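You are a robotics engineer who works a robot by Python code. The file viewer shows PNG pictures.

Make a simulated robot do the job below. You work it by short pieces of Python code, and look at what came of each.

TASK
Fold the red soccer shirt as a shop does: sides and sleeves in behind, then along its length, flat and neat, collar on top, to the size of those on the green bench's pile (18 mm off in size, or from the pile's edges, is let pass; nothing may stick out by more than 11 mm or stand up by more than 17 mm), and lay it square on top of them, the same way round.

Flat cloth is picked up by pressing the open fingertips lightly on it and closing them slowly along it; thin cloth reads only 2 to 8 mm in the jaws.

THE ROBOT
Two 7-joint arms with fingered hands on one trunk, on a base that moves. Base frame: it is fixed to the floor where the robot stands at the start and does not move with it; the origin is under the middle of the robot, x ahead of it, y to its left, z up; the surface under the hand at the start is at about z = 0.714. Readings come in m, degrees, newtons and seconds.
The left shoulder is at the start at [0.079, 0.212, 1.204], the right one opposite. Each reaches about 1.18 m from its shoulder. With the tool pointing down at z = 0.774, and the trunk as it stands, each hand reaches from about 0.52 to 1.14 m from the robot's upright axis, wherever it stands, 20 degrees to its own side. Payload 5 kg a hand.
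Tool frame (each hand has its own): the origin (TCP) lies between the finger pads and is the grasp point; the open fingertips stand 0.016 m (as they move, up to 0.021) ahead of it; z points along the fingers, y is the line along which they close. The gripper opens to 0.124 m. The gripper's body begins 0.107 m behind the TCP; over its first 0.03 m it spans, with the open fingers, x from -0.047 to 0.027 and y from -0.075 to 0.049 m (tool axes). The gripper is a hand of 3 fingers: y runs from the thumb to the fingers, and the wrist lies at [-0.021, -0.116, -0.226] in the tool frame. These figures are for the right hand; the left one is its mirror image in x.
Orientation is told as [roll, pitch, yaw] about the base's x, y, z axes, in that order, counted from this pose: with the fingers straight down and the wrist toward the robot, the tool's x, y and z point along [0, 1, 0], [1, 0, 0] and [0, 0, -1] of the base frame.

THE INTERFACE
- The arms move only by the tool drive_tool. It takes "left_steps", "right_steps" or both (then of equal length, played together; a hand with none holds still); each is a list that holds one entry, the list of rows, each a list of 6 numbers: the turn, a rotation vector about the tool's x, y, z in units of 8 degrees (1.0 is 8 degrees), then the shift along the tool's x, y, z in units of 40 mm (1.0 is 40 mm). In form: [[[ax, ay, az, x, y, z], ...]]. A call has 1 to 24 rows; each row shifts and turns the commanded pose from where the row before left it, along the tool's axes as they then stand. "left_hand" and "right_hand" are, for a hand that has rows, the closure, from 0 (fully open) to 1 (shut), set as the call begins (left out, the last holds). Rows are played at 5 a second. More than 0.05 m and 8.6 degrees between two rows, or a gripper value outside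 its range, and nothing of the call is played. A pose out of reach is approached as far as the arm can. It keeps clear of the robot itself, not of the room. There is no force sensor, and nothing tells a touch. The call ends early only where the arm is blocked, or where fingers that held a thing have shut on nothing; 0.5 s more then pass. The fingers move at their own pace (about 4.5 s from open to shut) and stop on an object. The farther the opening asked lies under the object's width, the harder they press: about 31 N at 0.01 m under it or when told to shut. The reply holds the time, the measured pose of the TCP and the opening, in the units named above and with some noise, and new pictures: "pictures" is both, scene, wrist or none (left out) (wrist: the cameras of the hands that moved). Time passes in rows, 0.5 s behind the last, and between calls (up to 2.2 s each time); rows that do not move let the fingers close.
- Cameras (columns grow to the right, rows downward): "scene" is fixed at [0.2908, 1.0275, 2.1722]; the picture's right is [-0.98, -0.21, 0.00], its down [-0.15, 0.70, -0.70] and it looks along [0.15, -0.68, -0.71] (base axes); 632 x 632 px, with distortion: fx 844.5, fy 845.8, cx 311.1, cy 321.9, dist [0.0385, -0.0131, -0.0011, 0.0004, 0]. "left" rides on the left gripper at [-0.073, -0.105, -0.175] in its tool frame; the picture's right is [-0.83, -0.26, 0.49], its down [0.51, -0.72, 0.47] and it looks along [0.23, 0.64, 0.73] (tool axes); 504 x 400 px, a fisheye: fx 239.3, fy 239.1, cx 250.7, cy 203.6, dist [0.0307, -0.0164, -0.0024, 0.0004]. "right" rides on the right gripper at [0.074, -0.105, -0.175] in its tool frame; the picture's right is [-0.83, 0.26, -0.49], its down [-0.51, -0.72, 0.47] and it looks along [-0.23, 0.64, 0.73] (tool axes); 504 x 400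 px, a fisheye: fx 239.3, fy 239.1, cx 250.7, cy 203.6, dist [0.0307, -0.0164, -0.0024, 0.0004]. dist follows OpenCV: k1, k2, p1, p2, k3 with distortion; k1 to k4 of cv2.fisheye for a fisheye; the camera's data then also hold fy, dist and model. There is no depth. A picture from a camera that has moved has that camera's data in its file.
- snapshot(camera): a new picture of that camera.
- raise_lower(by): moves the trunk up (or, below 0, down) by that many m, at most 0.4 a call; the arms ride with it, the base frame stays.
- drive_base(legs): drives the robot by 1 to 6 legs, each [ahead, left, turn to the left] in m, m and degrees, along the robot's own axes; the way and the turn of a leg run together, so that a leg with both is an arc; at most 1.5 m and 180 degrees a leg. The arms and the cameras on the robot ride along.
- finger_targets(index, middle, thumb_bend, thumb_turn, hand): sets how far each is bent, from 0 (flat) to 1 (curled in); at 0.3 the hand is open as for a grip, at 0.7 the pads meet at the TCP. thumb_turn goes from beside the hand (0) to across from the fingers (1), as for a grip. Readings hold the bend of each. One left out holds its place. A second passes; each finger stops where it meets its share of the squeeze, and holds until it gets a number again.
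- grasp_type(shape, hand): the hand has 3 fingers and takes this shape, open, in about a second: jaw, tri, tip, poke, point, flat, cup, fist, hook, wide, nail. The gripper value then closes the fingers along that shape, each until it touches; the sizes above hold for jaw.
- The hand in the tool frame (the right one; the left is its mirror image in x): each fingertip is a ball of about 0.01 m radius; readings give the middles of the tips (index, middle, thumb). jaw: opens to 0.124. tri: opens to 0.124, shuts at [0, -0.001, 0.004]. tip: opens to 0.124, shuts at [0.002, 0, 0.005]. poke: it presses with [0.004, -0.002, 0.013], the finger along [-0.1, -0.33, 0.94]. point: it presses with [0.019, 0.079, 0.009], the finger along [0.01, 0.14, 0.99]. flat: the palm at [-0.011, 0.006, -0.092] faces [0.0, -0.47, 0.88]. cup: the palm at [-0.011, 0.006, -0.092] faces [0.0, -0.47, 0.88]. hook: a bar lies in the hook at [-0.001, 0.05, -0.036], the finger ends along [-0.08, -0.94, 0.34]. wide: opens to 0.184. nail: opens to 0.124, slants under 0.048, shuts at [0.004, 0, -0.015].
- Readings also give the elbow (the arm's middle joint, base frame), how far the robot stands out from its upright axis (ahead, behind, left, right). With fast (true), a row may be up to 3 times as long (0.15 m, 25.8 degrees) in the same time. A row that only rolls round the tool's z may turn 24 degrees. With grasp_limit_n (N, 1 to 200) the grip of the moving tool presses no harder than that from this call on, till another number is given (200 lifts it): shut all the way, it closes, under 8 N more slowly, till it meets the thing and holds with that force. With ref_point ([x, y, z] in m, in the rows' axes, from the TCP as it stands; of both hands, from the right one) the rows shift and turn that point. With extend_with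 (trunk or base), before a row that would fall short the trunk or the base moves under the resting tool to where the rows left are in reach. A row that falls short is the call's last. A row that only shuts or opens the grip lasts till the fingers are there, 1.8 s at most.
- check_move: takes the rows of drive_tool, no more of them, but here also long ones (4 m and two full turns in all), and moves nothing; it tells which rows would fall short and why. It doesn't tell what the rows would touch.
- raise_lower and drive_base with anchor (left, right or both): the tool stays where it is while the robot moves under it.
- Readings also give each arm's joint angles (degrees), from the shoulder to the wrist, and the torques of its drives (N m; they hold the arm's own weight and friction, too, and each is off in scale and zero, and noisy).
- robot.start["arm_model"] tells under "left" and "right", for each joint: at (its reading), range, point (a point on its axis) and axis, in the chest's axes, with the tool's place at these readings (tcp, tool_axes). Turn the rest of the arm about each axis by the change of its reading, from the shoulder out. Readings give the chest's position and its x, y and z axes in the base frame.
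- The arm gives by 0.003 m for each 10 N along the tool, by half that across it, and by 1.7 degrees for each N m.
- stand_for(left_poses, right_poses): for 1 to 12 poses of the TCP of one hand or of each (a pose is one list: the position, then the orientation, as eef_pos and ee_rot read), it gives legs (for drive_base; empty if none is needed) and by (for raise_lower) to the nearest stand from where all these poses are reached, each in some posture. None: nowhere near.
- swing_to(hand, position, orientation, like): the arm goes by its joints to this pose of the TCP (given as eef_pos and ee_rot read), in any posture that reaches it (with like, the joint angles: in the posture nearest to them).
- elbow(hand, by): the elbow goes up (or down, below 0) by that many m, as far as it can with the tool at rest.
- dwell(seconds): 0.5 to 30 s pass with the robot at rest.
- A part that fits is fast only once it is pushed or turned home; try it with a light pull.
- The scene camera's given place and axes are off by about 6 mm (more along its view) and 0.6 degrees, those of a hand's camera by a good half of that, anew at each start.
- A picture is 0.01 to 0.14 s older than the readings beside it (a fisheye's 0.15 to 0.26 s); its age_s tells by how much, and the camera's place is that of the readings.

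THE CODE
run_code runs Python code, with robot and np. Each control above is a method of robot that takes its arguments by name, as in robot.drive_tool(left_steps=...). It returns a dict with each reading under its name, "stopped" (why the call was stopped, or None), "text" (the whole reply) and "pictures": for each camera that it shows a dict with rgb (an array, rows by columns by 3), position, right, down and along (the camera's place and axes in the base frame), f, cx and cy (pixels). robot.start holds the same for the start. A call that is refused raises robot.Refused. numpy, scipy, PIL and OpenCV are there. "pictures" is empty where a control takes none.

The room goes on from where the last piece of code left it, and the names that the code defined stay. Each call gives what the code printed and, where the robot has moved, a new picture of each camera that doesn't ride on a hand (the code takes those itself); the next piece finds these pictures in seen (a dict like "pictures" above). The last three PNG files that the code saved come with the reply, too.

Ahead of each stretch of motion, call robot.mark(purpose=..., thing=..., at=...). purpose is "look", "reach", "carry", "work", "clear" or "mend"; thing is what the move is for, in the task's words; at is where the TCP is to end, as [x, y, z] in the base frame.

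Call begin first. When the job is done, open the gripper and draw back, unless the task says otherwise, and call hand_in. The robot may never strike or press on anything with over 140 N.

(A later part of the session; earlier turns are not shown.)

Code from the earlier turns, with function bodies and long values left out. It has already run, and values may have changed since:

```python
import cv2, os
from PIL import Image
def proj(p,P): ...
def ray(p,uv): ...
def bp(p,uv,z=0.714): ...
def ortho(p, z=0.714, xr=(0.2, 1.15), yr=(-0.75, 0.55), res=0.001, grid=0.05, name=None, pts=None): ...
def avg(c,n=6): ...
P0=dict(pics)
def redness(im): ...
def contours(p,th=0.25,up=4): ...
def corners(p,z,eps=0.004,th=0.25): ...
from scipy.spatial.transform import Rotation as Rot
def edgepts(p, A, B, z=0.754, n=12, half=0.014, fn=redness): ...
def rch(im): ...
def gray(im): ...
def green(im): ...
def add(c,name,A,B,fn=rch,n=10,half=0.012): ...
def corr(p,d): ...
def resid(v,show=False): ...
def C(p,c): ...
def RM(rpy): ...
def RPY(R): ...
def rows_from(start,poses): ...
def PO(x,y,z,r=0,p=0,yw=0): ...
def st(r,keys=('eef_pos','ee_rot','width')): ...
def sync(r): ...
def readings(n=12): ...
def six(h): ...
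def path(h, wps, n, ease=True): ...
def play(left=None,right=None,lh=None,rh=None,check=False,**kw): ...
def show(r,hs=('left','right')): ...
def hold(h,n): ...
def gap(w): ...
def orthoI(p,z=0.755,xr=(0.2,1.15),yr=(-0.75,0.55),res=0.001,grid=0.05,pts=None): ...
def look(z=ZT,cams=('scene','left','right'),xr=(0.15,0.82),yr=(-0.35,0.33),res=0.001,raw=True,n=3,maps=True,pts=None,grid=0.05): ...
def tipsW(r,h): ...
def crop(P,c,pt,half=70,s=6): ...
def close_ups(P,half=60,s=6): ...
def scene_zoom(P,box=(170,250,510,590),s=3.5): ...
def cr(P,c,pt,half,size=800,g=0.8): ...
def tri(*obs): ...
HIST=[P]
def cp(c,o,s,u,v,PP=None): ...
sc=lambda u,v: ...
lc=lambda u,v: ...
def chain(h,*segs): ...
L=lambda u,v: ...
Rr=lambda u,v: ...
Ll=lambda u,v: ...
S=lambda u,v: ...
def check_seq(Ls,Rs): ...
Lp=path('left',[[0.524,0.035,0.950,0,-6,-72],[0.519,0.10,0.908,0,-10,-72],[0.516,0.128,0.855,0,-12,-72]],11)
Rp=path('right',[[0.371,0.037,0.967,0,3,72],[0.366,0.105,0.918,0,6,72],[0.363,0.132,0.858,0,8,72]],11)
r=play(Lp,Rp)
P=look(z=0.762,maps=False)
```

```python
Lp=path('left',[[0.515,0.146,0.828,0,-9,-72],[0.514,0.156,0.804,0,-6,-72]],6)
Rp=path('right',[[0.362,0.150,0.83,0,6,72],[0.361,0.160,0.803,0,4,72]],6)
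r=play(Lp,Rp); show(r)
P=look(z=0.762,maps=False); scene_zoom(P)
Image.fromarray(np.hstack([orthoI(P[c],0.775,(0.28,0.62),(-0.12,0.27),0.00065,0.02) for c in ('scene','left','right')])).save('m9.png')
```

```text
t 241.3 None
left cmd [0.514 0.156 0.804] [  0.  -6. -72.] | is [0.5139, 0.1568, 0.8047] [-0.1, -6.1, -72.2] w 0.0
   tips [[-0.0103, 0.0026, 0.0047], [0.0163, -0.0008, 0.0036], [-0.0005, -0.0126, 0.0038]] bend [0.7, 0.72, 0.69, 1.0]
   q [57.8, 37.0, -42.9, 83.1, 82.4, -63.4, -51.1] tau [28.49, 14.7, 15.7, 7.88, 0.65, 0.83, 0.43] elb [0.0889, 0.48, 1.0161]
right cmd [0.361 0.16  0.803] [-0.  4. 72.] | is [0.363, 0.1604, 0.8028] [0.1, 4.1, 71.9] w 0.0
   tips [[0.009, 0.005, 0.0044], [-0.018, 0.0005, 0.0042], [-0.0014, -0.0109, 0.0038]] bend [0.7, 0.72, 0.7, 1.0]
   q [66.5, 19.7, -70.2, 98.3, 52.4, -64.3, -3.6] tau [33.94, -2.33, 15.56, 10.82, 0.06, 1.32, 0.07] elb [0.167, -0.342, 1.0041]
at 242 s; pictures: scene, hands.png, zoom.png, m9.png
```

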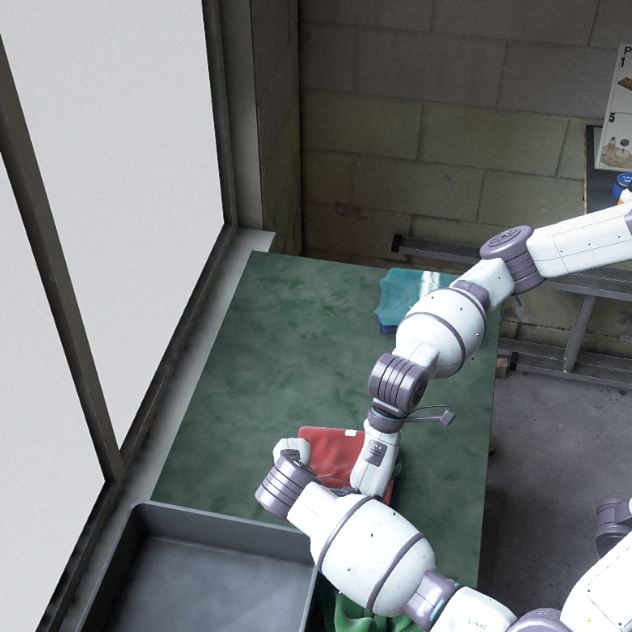

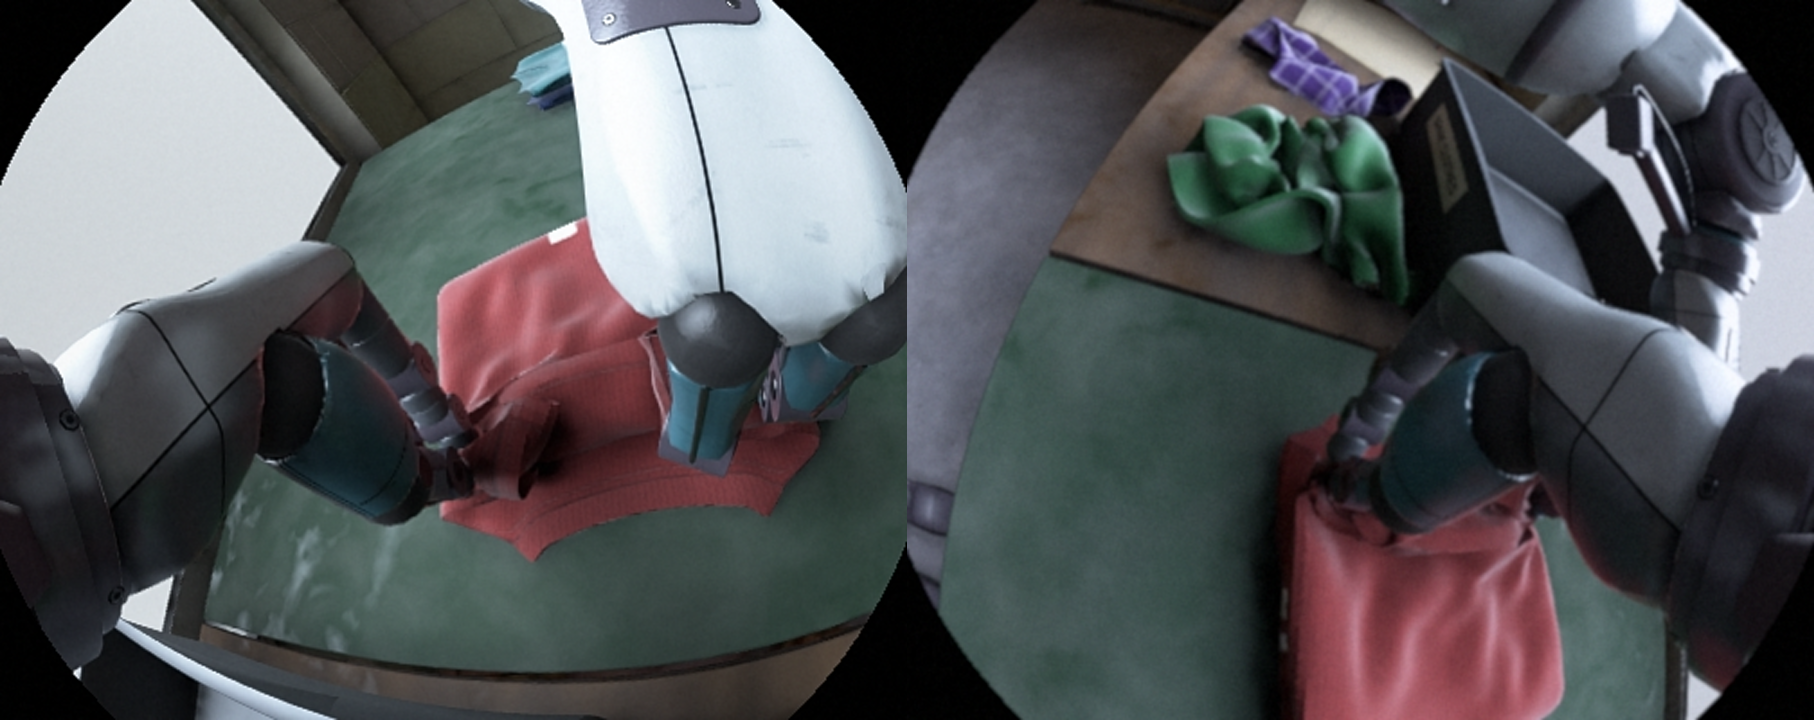

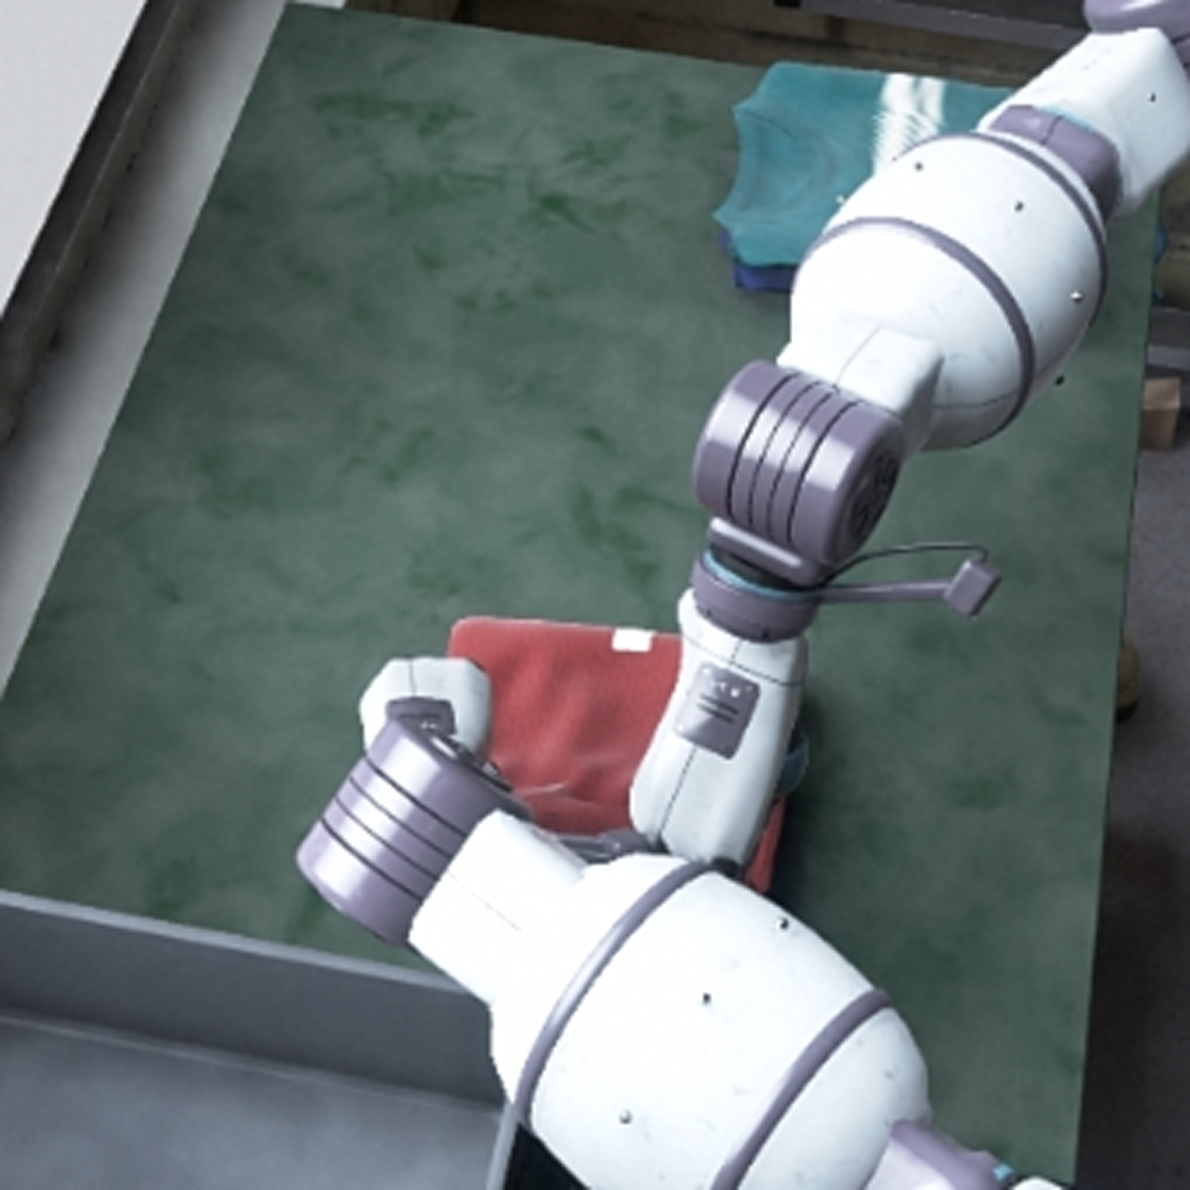

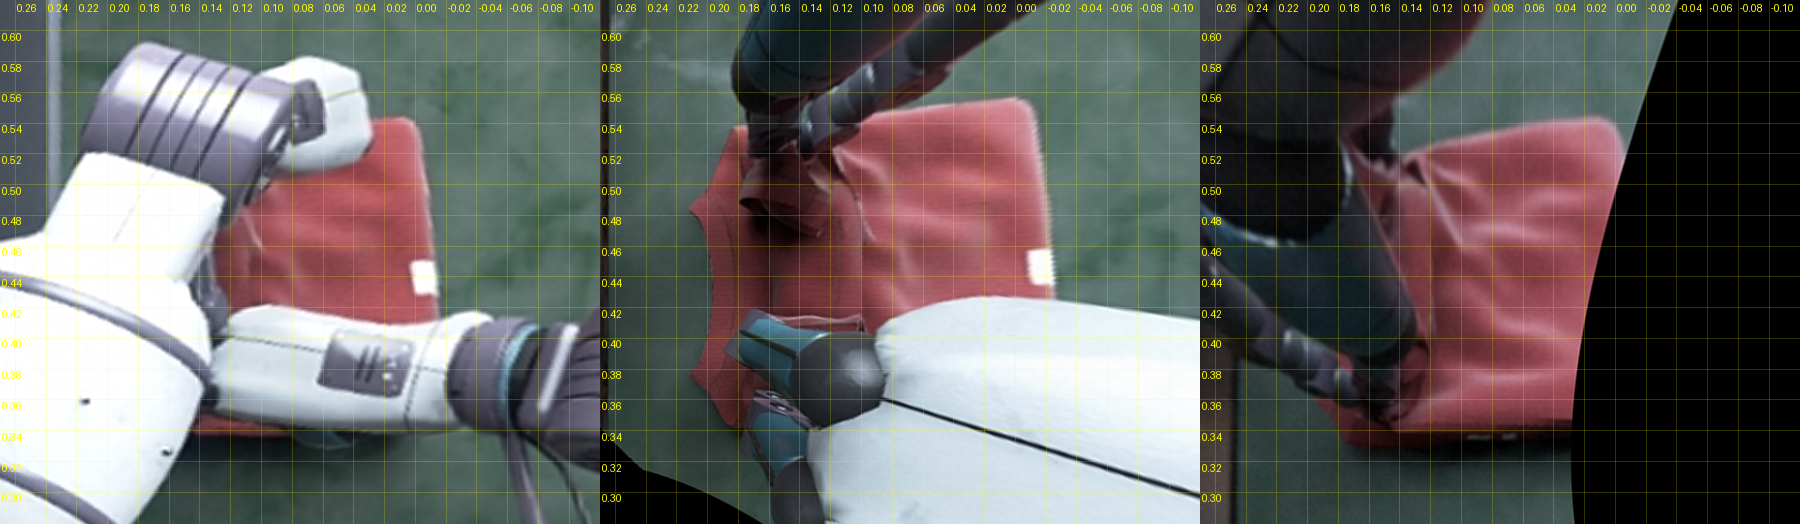

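```python
print(r['text'])
am=robot.start['arm_model']
for h in('left','right'):
    print(h)
    for k,v in am[h].items(): print('  ',k,v)
im=P['scene']['rgb']; Image.fromarray(cv2.resize((255*(im[:,380:]/255.)**0.7).astype(np.uint8),None,fx=2.4,fy=2.4,interpolation=cv2.INTER_CUBIC)).save('room.png')
im=P0['scene']['rgb']; Image.fromarray(cv2.resize((255*(im/255.)**0.7).astype(np.uint8),None,fx=2,fy=2,interpolation=cv2.INTER_CUBIC)).save('room0.png')
print(len(HIST),type(HIST))
```

```text
clock: 241.3
left_eef_pos: [0.5139, 0.1568, 0.8047]
left_ee_rot: [-0.1, -6.1, -72.2]
left_width: 0.0
left_shape: jaw
left_bend: [0.7, 0.72, 0.69, 1.0]
left_fingertips: [[-0.0103, 0.0026, 0.0047], [0.0163, -0.0008, 0.0036], [-0.0005, -0.0126, 0.0038]]
left_joint angles: [57.8, 37.0, -42.9, 83.1, 82.4, -63.4, -51.1]
left_joint torques: [28.49, 14.7, 15.7, 7.88, 0.65, 0.83, 0.43]
left_elbow: [0.0889, 0.48, 1.0161]
right_eef_pos: [0.363, 0.1604, 0.8028]
right_ee_rot: [0.1, 4.1, 71.9]
right_width: 0.0
right_shape: jaw
right_bend: [0.7, 0.72, 0.7, 1.0]
right_fingertips: [[0.009, 0.005, 0.0044], [-0.018, 0.0005, 0.0042], [-0.0014, -0.0109, 0.0038]]
right_joint angles: [66.5, 19.7, -70.2, 98.3, 52.4, -64.3, -3.6]
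right_joint torques: [33.94, -2.33, 15.56, 10.82, 0.06, 1.32, 0.07]
right_elbow: [0.167, -0.342, 1.0041]
left joints allow a turn about the tool's z of: [140.0, -60.0]
right joints allow a turn about the tool's z of: [100.0, -110.0]
trunk travel left (down, up): [-0.499, 0.065]
robot x, y, heading: [-0.2317, 0.0032, -0.1]
stands out: [0.79, 0.26, 0.58, 0.42]
chest position: [-0.1965, 0.0001, 1.3186]
chest axes: [[0.9414, -0.0021, -0.3373], [0.0022, 1.0, 0.0], [0.3373, -0.0007, 0.9414]]
left
   at [68.52, 33.34, -7.58, 119.37, 36.41, -112.12, 23.23]
   range [[-66.0, 170.0], [-23.0, 147.0], [-147.0, 147.0], [2.0, 144.0], [-164.0, 164.0], [-115.0, 115.0], [-172.0, 172.0]]
   point [[0.02, 0.1279, 0.0], [0.02, 0.2117, 0.0], [0.1316, 0.2906, -0.0439], [0.4074, 0.4707, -0.1142], [0.4384, 0.4343, 0.0236], [0.4365, 0.3245, 0.303], [0.487, 0.3244, 0.2811]]
   axis [[0.0, -1.0, 0.0], [0.3662, 0.0, 0.9306], [-0.7774, -0.5496, 0.3059], [0.4586, -0.8282, -0.3222], [0.0062, 0.3656, -0.9307], [-0.1583, -0.9187, -0.3619], [-0.917, 0.0009, 0.3988]]
   slides [False, False, False, False, False, False, False]
   tcp [0.6483, 0.3029, 0.1638]
   tool_axes [[0.0011, 1.0, 0.0002], [0.8704, -0.001, 0.4924], [0.4924, -0.0004, -0.8704]]
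right
   at [70.91, 35.89, -3.66, 112.38, 38.92, -110.43, 16.83]
   range [[-66.0, 170.0], [-23.0, 147.0], [-147.0, 147.0], [2.0, 144.0], [-164.0, 164.0], [-115.0, 115.0], [-172.0, 172.0]]
   point [[0.02, -0.128, 0.0], [0.02, -0.2117, 0.0], [0.1299, -0.2959, -0.038], [0.3992, -0.4903, -0.0934], [0.4357, -0.4708, 0.0465], [0.4486, -0.3895, 0.3352], [0.4989, -0.3894, 0.313]]
   axis [[0.0, -1.0, 0.0], [-0.3271, 0.0, -0.945], [0.7656, -0.5862, -0.265], [-0.532, -0.8085, 0.2516], [0.0431, 0.2709, 0.9616], [0.1173, -0.9572, 0.2645], [0.9147, 0.0004, -0.4042]]
   slides [False, False, False, False, False, False, False]
   tcp [0.6596, -0.368, 0.1947]
   tool_axes [[-0.0003, 1.0, 0.0004], [0.8733, 0.0, 0.4873], [0.4873, 0.0005, -0.8733]]
20 <class 'list'>
at 242 s; pictures: room.png, room0.png
```

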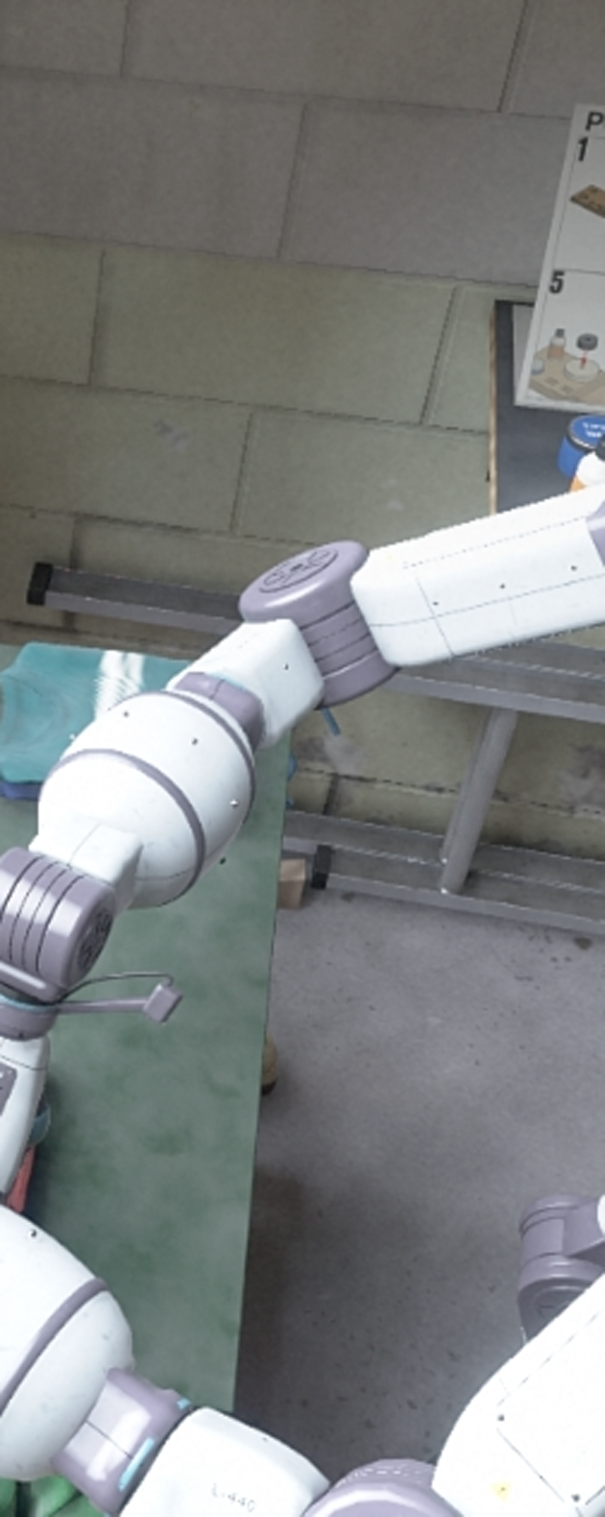

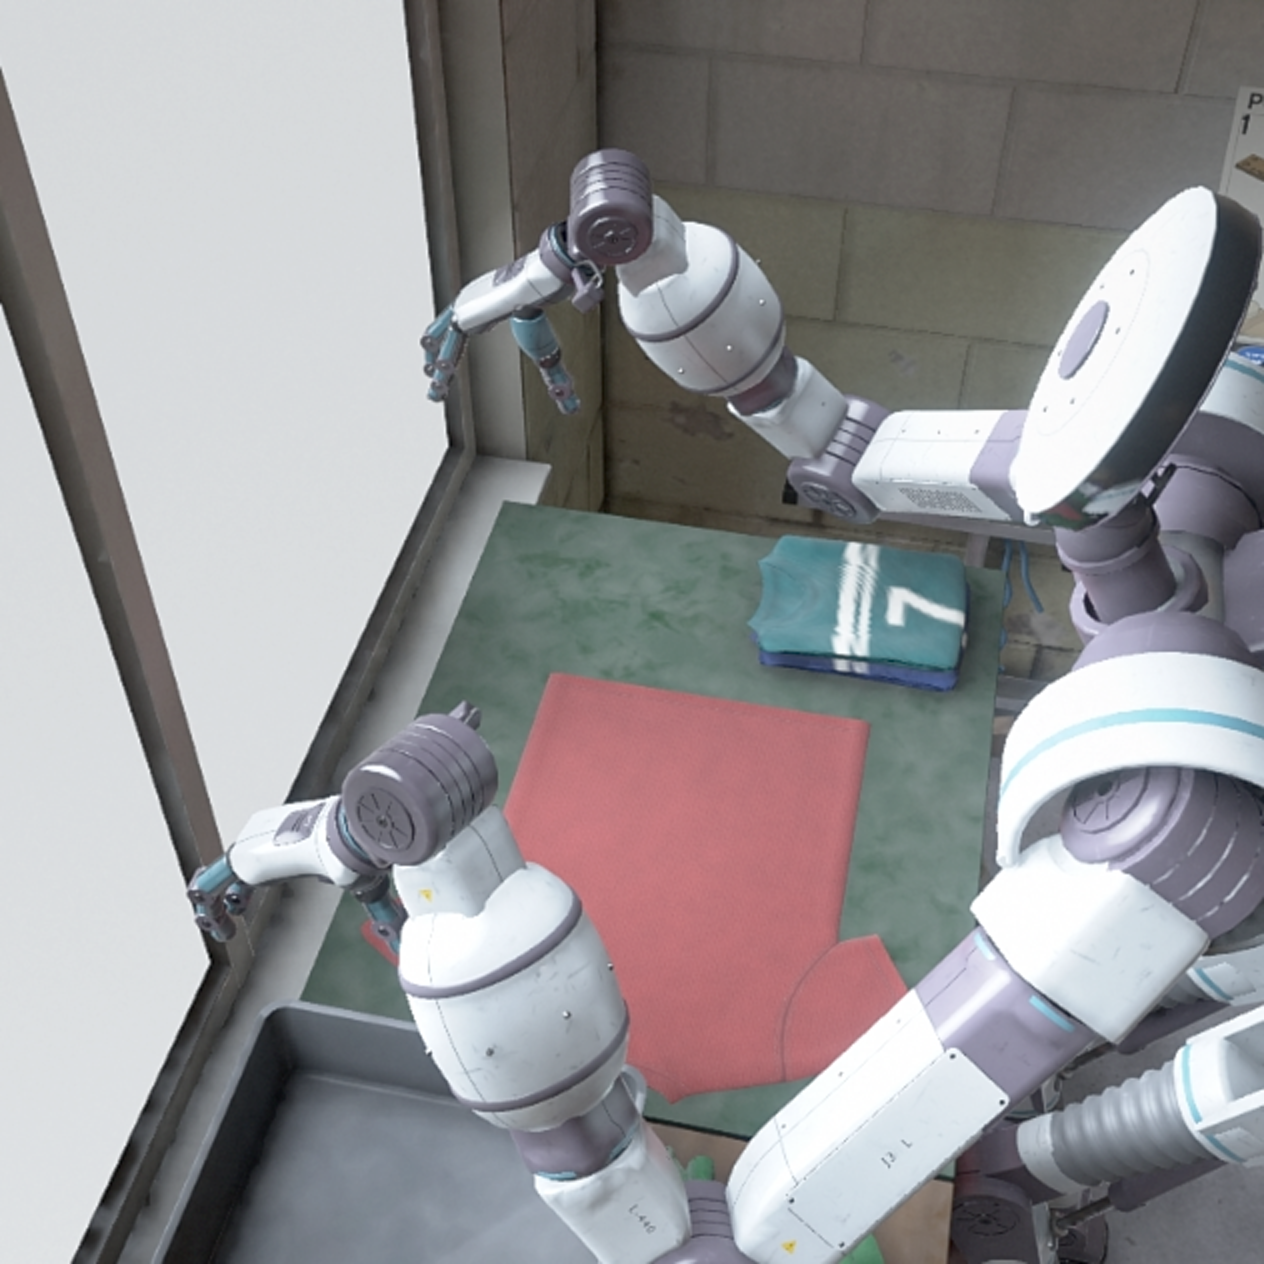

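```python
S=lambda u,v: (P['scene'],np.array([380+u/2.4,v/2.4]))
print('ladder foot',bp(*S(330,890),0.0),bp(*S(600,930),0.0),'wall base',bp(*S(450,815),0.0))
for z in (0.6,0.7,0.8,0.9): print(z,'table corner back',bp(*S(495,302),z),'front',bp(*S(490,570),z), bp(P['scene'],np.array([584.,243.]),z))
print('wheel',bp(*S(530,1330),0.0),bp(*S(530,1200),0.15))
for pl,pr,rl,rr in[(30,30,-8,8),(20,30,-6,6),(30,40,-8,8)]:
    Ls=[[0.515,0.12,0.86,0,0,-75],[0.515,0.0,0.84,rl,pl,-88],[0.515,0.0,0.78,rl,pl,-88]]
    Rs=[[0.34,0.10,0.87,0,10,30],[0.36,-0.01,0.86,rr,pr,-40],[0.365,-0.005,0.78,rr,pr,-88]]
    check_seq(Ls,Rs)
print(robot.stand_for(left_poses=[[0.225,-0.33,0.82,-8,-30,0],[0.44,-0.33,1.06,-8,-10,0]],right_poses=[[0.225,-0.48,0.82,8,-30,0],[0.44,-0.48,1.06,8,-10,0]]))
```

```text
ladder foot [[ 0.0191 -0.9506  0.    ]] [[-0.3447 -0.9557  0.    ]] wall base [[-0.143  -1.1327  0.    ]]
0.6 table corner back [[-0.0719 -1.5291  0.6   ]] front [[-0.0646 -0.949   0.6   ]] [[-0.0641 -0.9245  0.6   ]]
0.7 table corner back [[-0.0487 -1.3662  0.7   ]] front [[-0.0419 -0.8231  0.7   ]] [[-0.0414 -0.8002  0.7   ]]
0.8 table corner back [[-0.0256 -1.2032  0.8   ]] front [[-0.0192 -0.6973  0.8   ]] [[-0.0187 -0.6759  0.8   ]]
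0.9 table corner back [[-0.0024 -1.0403  0.9   ]] front [[ 0.0036 -0.5714  0.9   ]] [[ 0.004  -0.5516  0.9   ]]
wheel [[-0.2395 -0.3146  0.    ]] [[-0.2063 -0.3895  0.15  ]]
['every row is in reach']
['every row is in reach']
['every row is in reach']
{'stopped': None, 'text': 'legs: [[0.075, 0.0, 0.0]]\nby: 0.0', 'legs': [[0.075, 0.0, 0.0]], 'by': 0.0, 'pictures': {}}
at 244 s; pictures: scene
```

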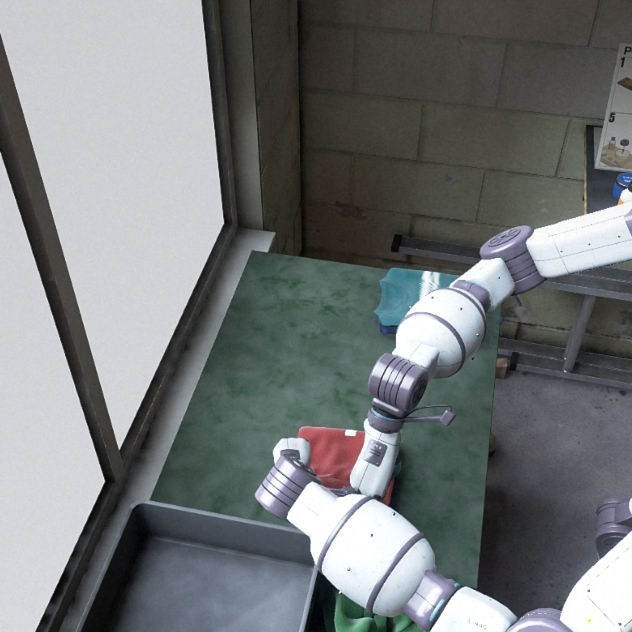

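```python
def seq2(cx,cy,z,pitch,yaw,sp=0.15,roll=8):
    d=np.array([-np.sin(np.radians(yaw)),np.cos(np.radians(yaw))])*sp/2
    return [cx+d[0],cy+d[1],z,-roll,pitch,yaw],[cx-d[0],cy-d[1],z,roll,pitch,yaw]
L0=[[0.515,0.12,0.86,0,0,-75],[0.515,0.0,0.84,-8,30,-88]]; R0=[[0.34,0.10,0.87,0,10,30],[0.36,-0.01,0.86,8,30,-40]]
for pe in (-30,-15,0):
    K=[seq2(0.44,0,0.78,30,-88),seq2(0.44,0.1,0.98,10,-88),seq2(0.44,0.15,1.07,-5,-80),seq2(0.45,-0.15,1.08,-10,-35),seq2(0.45,-0.405,1.07,-10,0),seq2(0.38,-0.405,0.98,(pe-10)/2,0),seq2(0.28,-0.405,0.88,pe,0),seq2(0.228,-0.405,0.825,pe,0)]
    check_seq(L0+[k[0] for k in K],R0+[k[1] for k in K])
```

```text
Traceback (most recent call last):
  File "code97", line 7, in <module>
    check_seq(L0+[k[0] for k in K],R0+[k[1] for k in K])
    ~~~~~~~~~^^^^^^^^^^^^^^^^^^^^^^^^^^^^^^^^^^^^^^^^^^^
  File "code86", line 7, in check_seq
    if W is not None: a[h+'_steps']=[rows_from(CMD[h],[PO(*w) for w in W])]
                                                       ~~^^^^
  File "code6", line 15, in PO
    def PO(x,y,z,r=0,p=0,yw=0): return (np.array([x,y,z],float),RM([r,p,yw]))
                                                                ~~^^^^^^^^^^
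  File "code6", line 6, in RM
    def RM(rpy): return Rot.from_euler('xyz',rpy,degrees=True).as_matrix()@R0
                        ~~~~~~~~~~~~~~~~~~~~~~~~~~~~~~~~~~~~~~~~~~~~~~~~~~^~~
ValueError: matmul: Input operand 1 has a mismatch in its core dimension 0, with gufunc signature (n?,k),(k,m?)->(n?,m?) (size 2 is different from 3)
at 244 s; pictures: none, as the robot has not moved
```

```python
R0=np.array([[0,1,0],[1,0,0],[0,0,-1]],float).T
print(six('left'),six('right'))
La=[[0.515,0.12,0.86,0,0,-75],[0.515,0.0,0.84,-8,30,-88]]; Ra=[[0.34,0.10,0.87,0,10,30],[0.36,-0.01,0.86,8,30,-40]]
for pe in (-30,-15,0):
    K=[seq2(0.44,0,0.78,30,-88),seq2(0.44,0.1,0.98,10,-88),seq2(0.44,0.15,1.07,-5,-80),seq2(0.45,-0.15,1.08,-10,-35),seq2(0.45,-0.405,1.07,-10,0),seq2(0.38,-0.405,0.98,(pe-10)/2,0),seq2(0.28,-0.405,0.88,pe,0),seq2(0.228,-0.405,0.825,pe,0)]
    check_seq(La+[k[0] for k in K],Ra+[k[1] for k in K])
```

```text
[  0.514   0.156   0.804   0.     -6.    -72.   ] [ 0.361  0.16   0.803 -0.     4.    72.   ]
['right hand would fall short: row 4, 5, 6 (row 4: joint 6, 7 at its end (1 is at the shoulder); short by 0.09 m and 8.0 degrees; another posture of the arm reaches the last pose; with extend_with the robot looks for a place from which the rows are in reach)']
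['right hand would fall short: row 4, 5, 6 (row 4: joint 6, 7 at its end (1 is at the shoulder); short by 0.09 m and 8.0 degrees; another posture of the arm reaches the last pose; with extend_with the robot looks for a place from which the rows are in reach)']
['right hand would fall short: row 4, 5, 6 (row 4: joint 6, 7 at its end (1 is at the shoulder); short by 0.09 m and 8.0 degrees; another posture of the arm reaches the last pose; with extend_with the robot looks for a place from which the rows are in reach)']
at 245 s; pictures: scene
```

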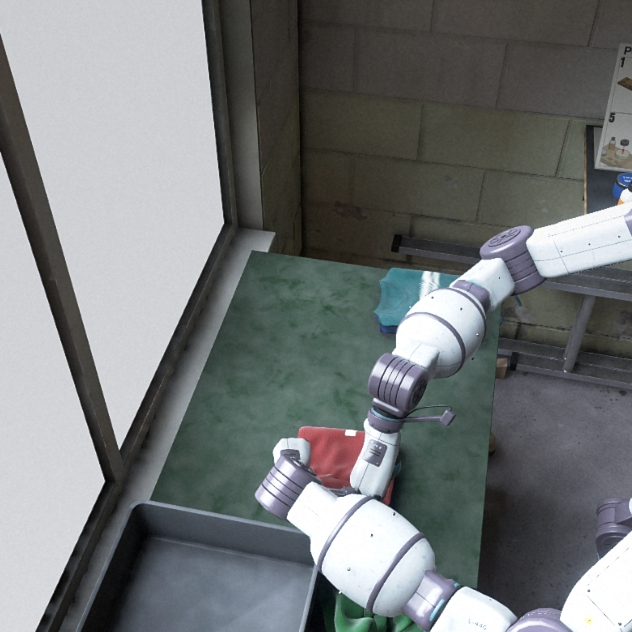

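```python
def FK(h,q,r):
    m=am[h]; Rm=np.eye(3); t=np.zeros(3); pts=[]; axs=[]
    for i in range(7):
        a=np.array(m['axis'][i]); a=a/np.linalg.norm(a); p=np.array(m['point'][i])
        pts.append(Rm@p+t); axs.append(Rm@a)
        Ri=Rot.from_rotvec(a*np.radians(q[i]-m['at'][i])).as_matrix()
        t=Rm@(p-Ri@p)+t; Rm=Rm@Ri
    Cc=np.array(r['chest axes']).T; c=np.array(r['chest position'])
    return Cc@(Rm@np.array(m['tcp'])+t)+c, Cc@Rm@np.array(m['tool_axes']).T, np.array(pts)@Cc.T+c, np.array(axs)@Cc.T
def IK(h,q,w,r,it=12):
    p,Rt=PO(*w); q=np.array(q,float); rg=np.array(am[h]['range'])
    for _ in range(it):
        x,Rx,pts,axs=FK(h,q,r)
        e=np.r_[p-x,Rot.from_matrix(Rt@Rx.T).as_rotvec()]
        J=np.vstack([np.cross(axs,x-pts).T,axs.T])
        q=np.clip(q+np.degrees(J.T@np.linalg.solve(J@J.T+1e-5*np.eye(6),e)),rg[:,0],rg[:,1])
    x,Rx,pts,axs=FK(h,q,r); return q,np.linalg.norm(p-x),pts
def simq(h,W,r,every=1,q=None):
    q=r[h+'_joint angles'] if q is None else q; w0=six(h)
    for k,w in enumerate(W):
        w=np.array(w,float)
        for s in np.linspace(0,1,9)[1:]: q,e,pts=IK(h,q,w0+(w-w0)*s,r,4)
        w0=w
        if k%every==0 or k==len(W)-1: print(h,w.round(3),'q',q.round(0),'e',round(e,3),'elb',pts[3].round(2),'wr',pts[5].round(2))
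    return q
print(FK('right',r['right_joint angles'],r)[0],r['right_eef_pos'])
K=[seq2(0.44,0,0.78,30,-88),seq2(0.44,0.02,0.9,25,-82),seq2(0.44,0.0,1.02,10,-62),seq2(0.45,-0.15,1.08,-10,-35),seq2(0.45,-0.405,1.07,-10,0),seq2(0.38,-0.405,0.98,-20,0),seq2(0.28,-0.405,0.88,-30,0),seq2(0.228,-0.405,0.825,-30,0)]
simq('left',La+[k[0] for k in K],r); simq('right',Ra+[k[1] for k in K],r)
check_seq(La+[k[0] for k in K],Ra+[k[1] for k in K])
```

```text
[0.3628 0.1596 0.8025] [0.363, 0.1604, 0.8028]
left [  0.515   0.12    0.86    0.      0.    -75.   ] q [ 64.  35. -47.  86.  78. -71. -43.] e 0.0 elb [0.13 0.46 1.04] wr [0.51 0.24 1.09]
left [  0.515   0.      0.84   -8.     30.    -88.   ] q [ 80.  13. -65.  67.  66. -91. -37.] e 0.0 elb [0.24 0.29 1.09] wr [ 0.57 -0.01  1.09]
left [  0.515   0.003   0.78   -8.     30.    -88.   ] q [ 77.  12. -66.  62.  65. -87. -40.] e 0.0 elb [0.23 0.28 1.07] wr [ 0.57 -0.01  1.03]
left [  0.514   0.03    0.9    -8.     25.    -82.   ] q [ 80.  19. -60.  74.  70. -93. -31.] e 0.0 elb [0.23 0.34 1.1 ] wr [0.56 0.05 1.15]
left [  0.506   0.035   1.02   -8.     10.    -62.   ] q [ 78.  27. -48.  90.  73. -88. -10.] e 0.0 elb [0.21 0.4  1.1 ] wr [0.52 0.13 1.26]
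left [  0.493  -0.089   1.08   -8.    -10.    -35.   ] q [ 73.  23. -47. 108.  46. -76.  28.] e 0.0 elb [0.2  0.37 1.06] wr [0.4  0.04 1.28]
left [  0.45  -0.33   1.07  -8.   -10.     0.  ] q [ 76.  -8. -62.  93.   7. -99.  68.] e 0.0 elb [0.22 0.11 1.07] wr [ 0.3  -0.28  1.27]
left [  0.38  -0.33   0.98  -8.   -20.     0.  ] q [ 68.  -4. -75. 102.  -8. -97.  77.] e 0.0 elb [0.18 0.14 1.  ] wr [ 0.2  -0.28  1.15]
left [  0.28  -0.33   0.88  -8.   -30.     0.  ] q [ 60.  -2. -91. 104. -27. -98.  88.] e 0.0 elb [0.13 0.16 0.95] wr [ 0.07 -0.28  1.01]
left [  0.228  -0.33    0.825  -8.    -30.      0.   ] q [ 56.  -2. -96. 102. -32. -99.  92.] e 0.0 elb [0.1  0.16 0.92] wr [ 0.02 -0.28  0.96]
right [ 0.34  0.1   0.87  0.   10.   30.  ] q [ 63.  22. -64. 113.  32. -89.  42.] e 0.0 elb [ 0.15 -0.36  0.99] wr [0.29 0.04 1.11]
right [  0.36  -0.01   0.86   8.    30.   -40.  ] q [  49.   21.  -41.  112.   31. -111.   94.] e 0.0 elb [ 0.07 -0.36  0.93] wr [ 0.33 -0.06  1.11]
right [  0.365  -0.003   0.78    8.     30.    -88.   ] q [  39.   12.  -37.  108.   12. -114.  132.] e 0.0 elb [ 0.   -0.29  0.87] wr [ 0.31 -0.01  1.03]
right [  0.366   0.01    0.9     8.     25.    -82.   ] q [  61.   21.  -54.  114.   36. -115.  148.] e 0.034 elb [ 0.14 -0.36  0.98] wr [0.31 0.01 1.15]
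right [  0.374  -0.035   1.02    8.     10.    -62.   ] q [  95.   31.  -82.  120.   58. -115.  146.] e 0.005 elb [ 0.24 -0.43  1.21] wr [0.29 0.01 1.26]
right [  0.407  -0.211   1.08    8.    -10.    -35.   ] q [105.  56. -90. 133.  39. -99. 111.] e 0.0 elb [ 0.12 -0.59  1.29] wr [ 0.25 -0.17  1.28]
right [  0.45  -0.48   1.07   8.   -10.     0.  ] q [106.  87. -92. 112.  69. -40.  37.] e 0.0 elb [-0.12 -0.69  1.31] wr [ 0.3  -0.53  1.27]
right [  0.38  -0.48   0.98   8.   -20.     0.  ] q [ 100.   95. -103.  121.   28.  -22.   69.] e 0.0 elb [-0.19 -0.69  1.31] wr [ 0.2  -0.53  1.15]
right [  0.28  -0.48   0.88   8.   -30.     0.  ] q [ 122.  104. -144.  123.  -50.  -22.  129.] e 0.0 elb [-0.26 -0.68  1.26] wr [ 0.07 -0.53  1.01]
right [  0.228  -0.48    0.825   8.    -30.      0.   ] q [ 113.  101. -147.  121.  -69.  -31.  146.] e 0.008 elb [-0.25 -0.68  1.28] wr [ 0.02 -0.53  0.96]
['every row is in reach']
at 245 s; pictures: scene
```

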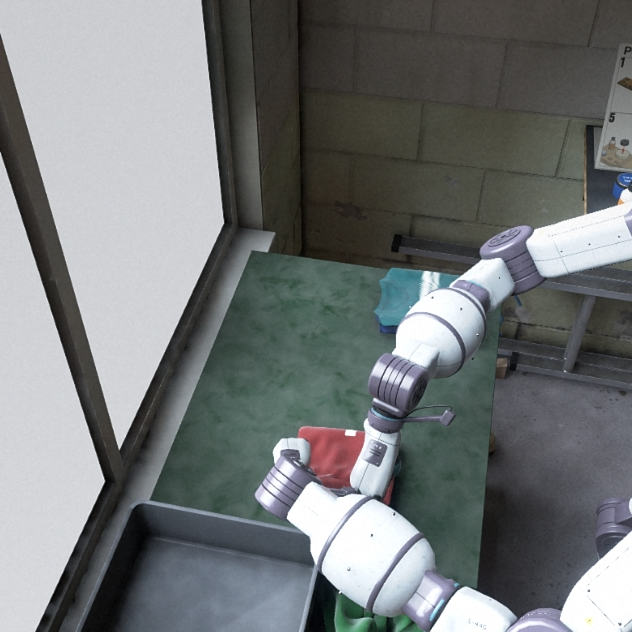

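```python
robot.mark(purpose='clear',thing='hem of the red shirt',at=[0.514,0.162,0.84])
Lp=np.vstack([hold('left',6),path('left',[[0.515,0.164,0.816,0,-4,-72],[0.517,0.160,0.842,-2,2,-75]],6)])
Rp=np.vstack([hold('right',6),path('right',[[0.361,0.168,0.816,0,4,72],[0.355,0.162,0.845,0,5,66]],6)])
r=play(Lp,Rp,lh=gap(0.038),rh=gap(0.038)); show(r)
P=look(z=0.762,maps=False); scene_zoom(P)
Image.fromarray(np.hstack([orthoI(P[c],0.775,(0.28,0.62),(-0.12,0.27),0.00065,0.02) for c in ('scene','left','right')])).save('m9.png')
```

```text
t 248.5 None
left cmd [0.517 0.16  0.842] [ -2.   2. -75.] | is [0.5172, 0.1603, 0.843] [-1.9, 1.7, -74.9] w 0.0381
   tips [[-0.0079, 0.0278, 0.0051], [0.0159, 0.0287, 0.005], [0.0006, -0.0311, 0.0036]] bend [0.58, 0.58, 0.58, 1.0]
   q [64.6, 36.6, -46.9, 83.1, 80.1, -71.9, -46.1] tau [30.71, 13.11, 16.44, 6.85, 0.47, 0.62, 0.39] elb [0.1228, 0.475, 1.0459]
right cmd [0.355 0.162 0.845] [ 0.  5. 66.] | is [0.3578, 0.162, 0.8449] [0.0, 5.0, 65.9] w 0.0397
   tips [[0.0077, 0.0277, 0.0043], [-0.0148, 0.0281, 0.0039], [0.0003, -0.0299, 0.003]] bend [0.58, 0.58, 0.56, 1.0]
   q [67.6, 19.4, -68.6, 102.8, 48.8, -69.9, 6.0] tau [33.74, -2.18, 15.34, 9.78, -0.1, 1.28, 0.11] elb [0.1729, -0.3401, 1.012]
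at 249 s; pictures: scene, hands.png, zoom.png, m9.png
```

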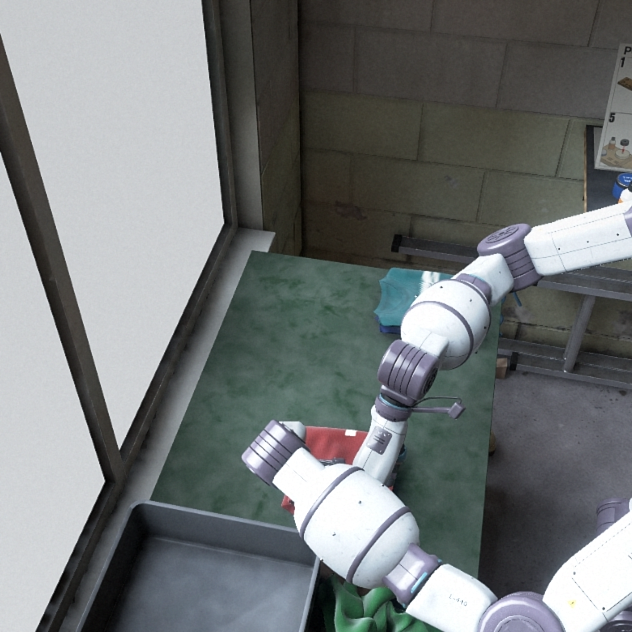

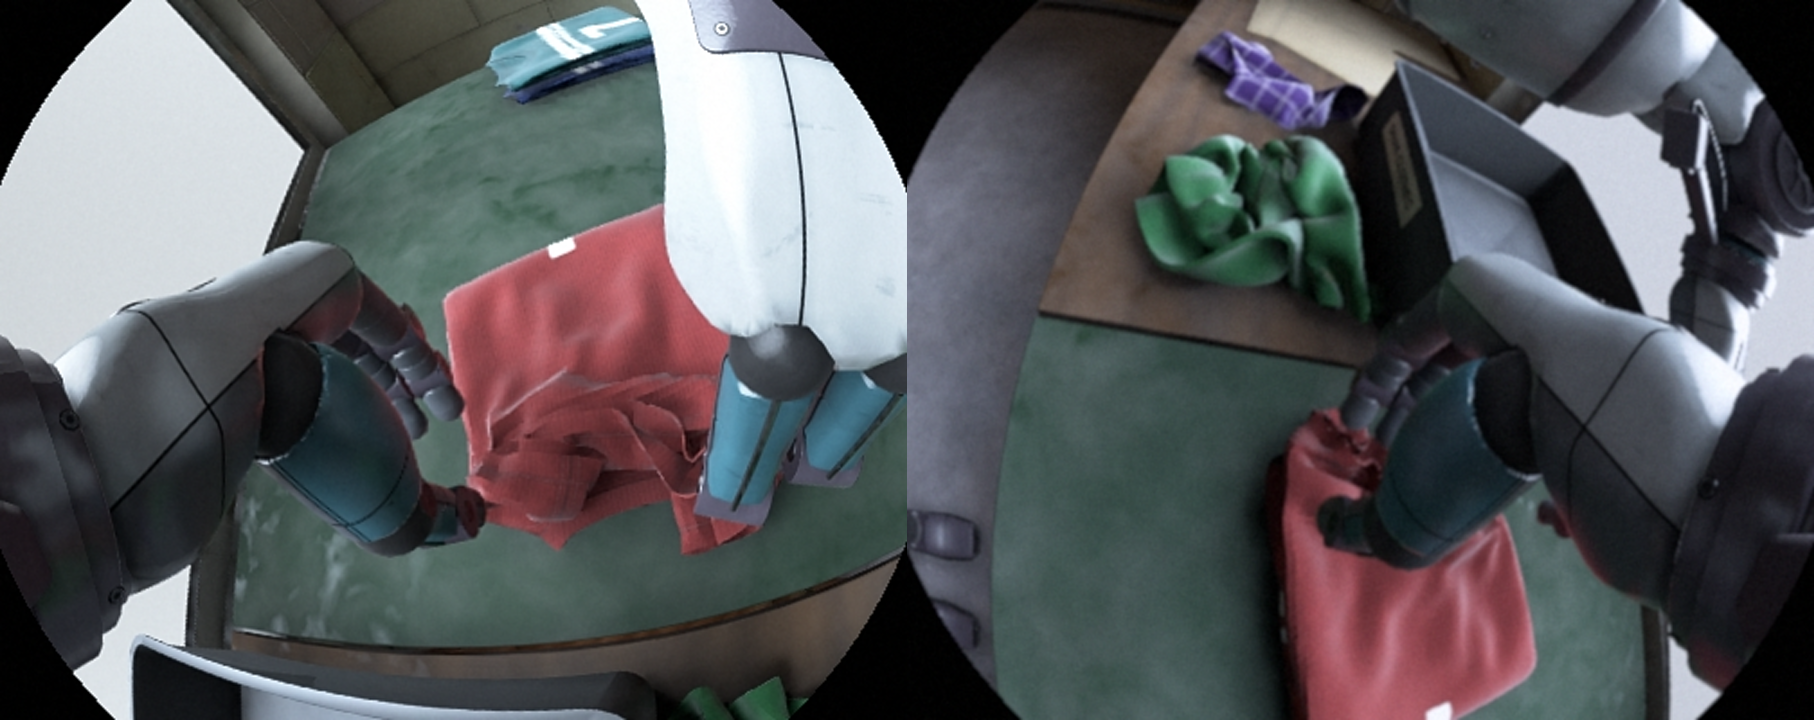

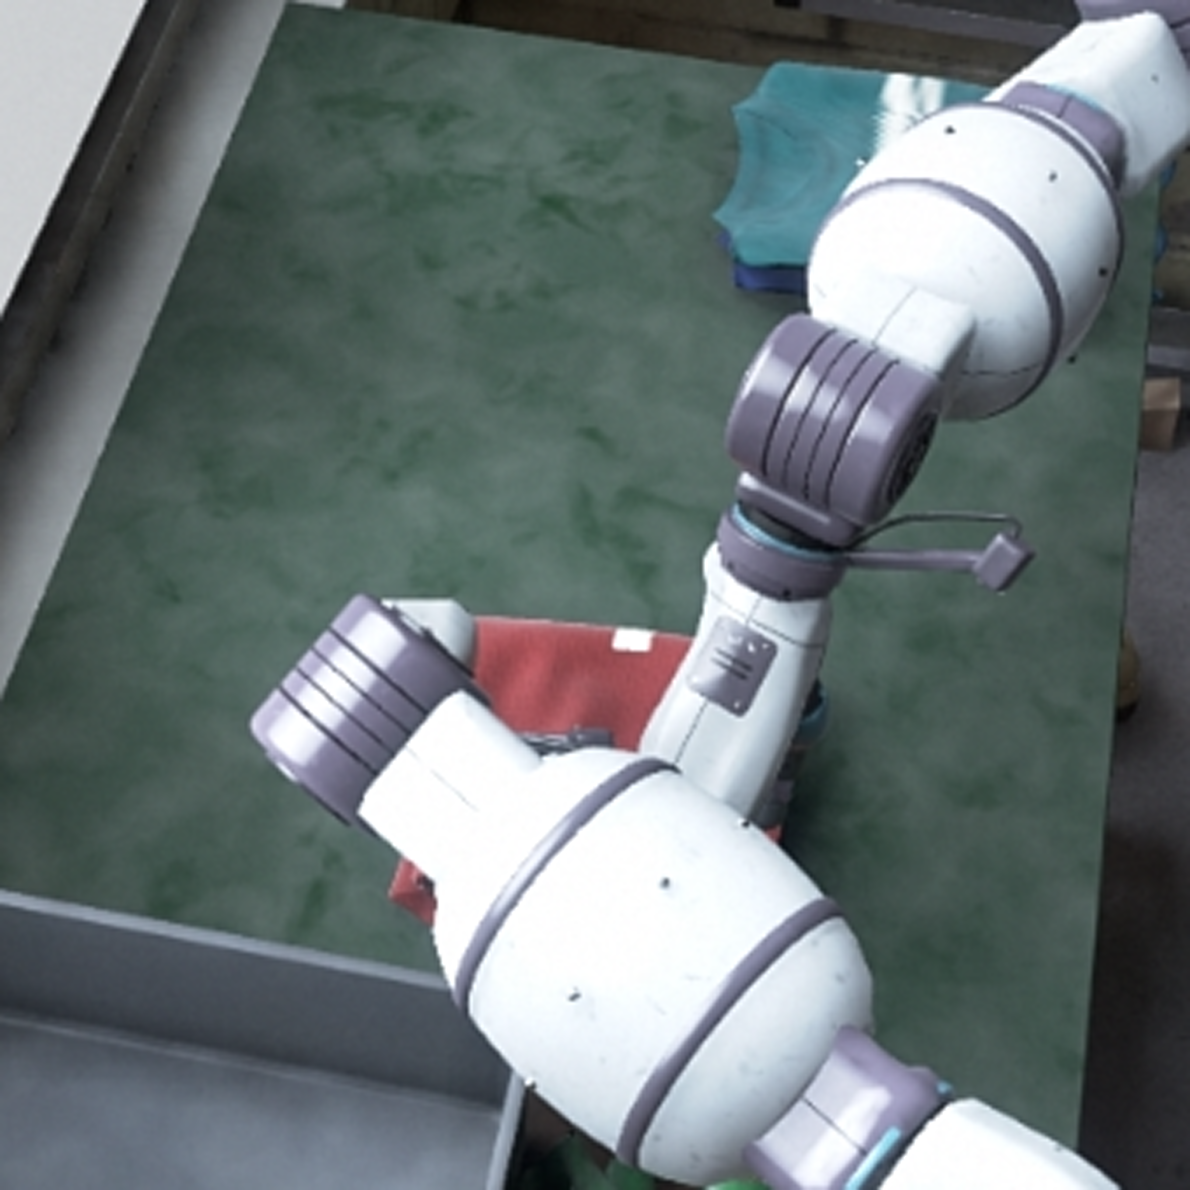

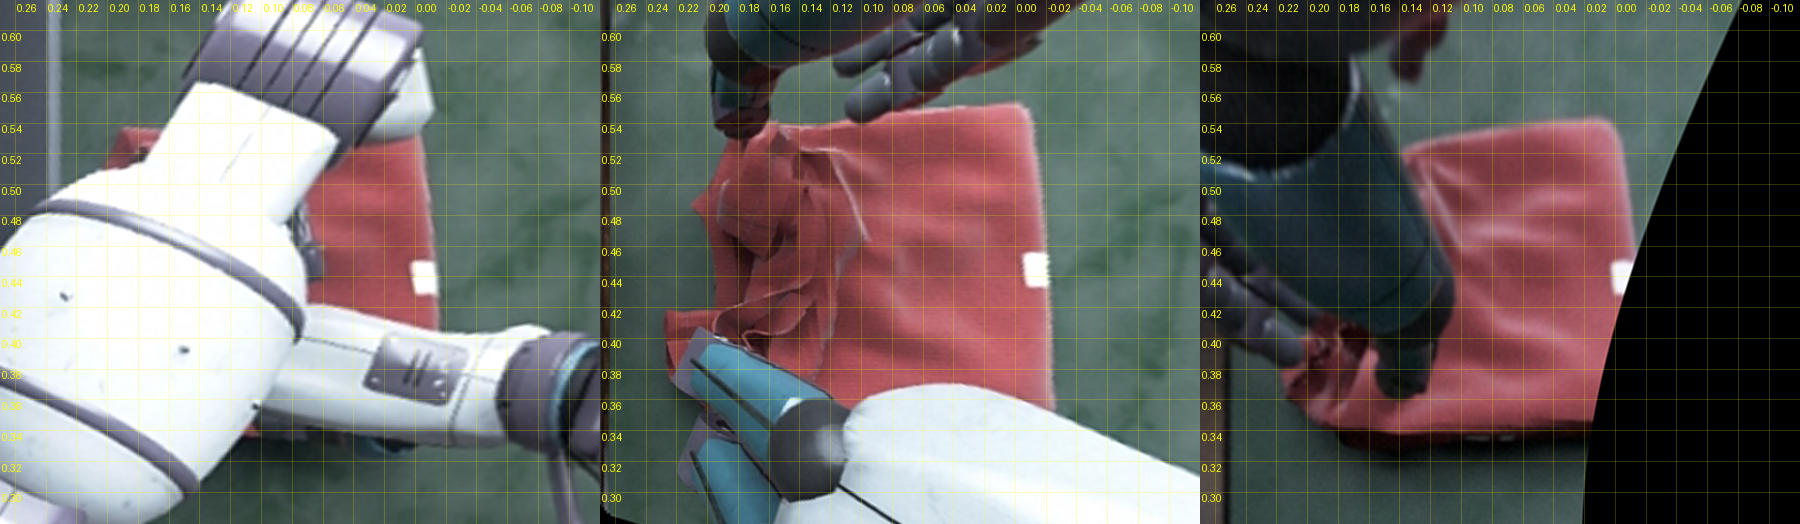

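```python
Image.fromarray(np.hstack([cr(P,'left',[0.43,0.17,0.80],110,880,0.65),cr(P,'right',[0.36,0.17,0.82],55,880,0.6)])).save('c11.png'); print(tipsW(r,'right'))
```

```text
left origin 245 139 scale 4.0
right origin 188 199 scale 8.0
[[0.3619 0.19   0.8382]
 [0.3826 0.1812 0.8386]
 [0.3453 0.1347 0.8445]]
at 249 s; pictures: c11.png
```

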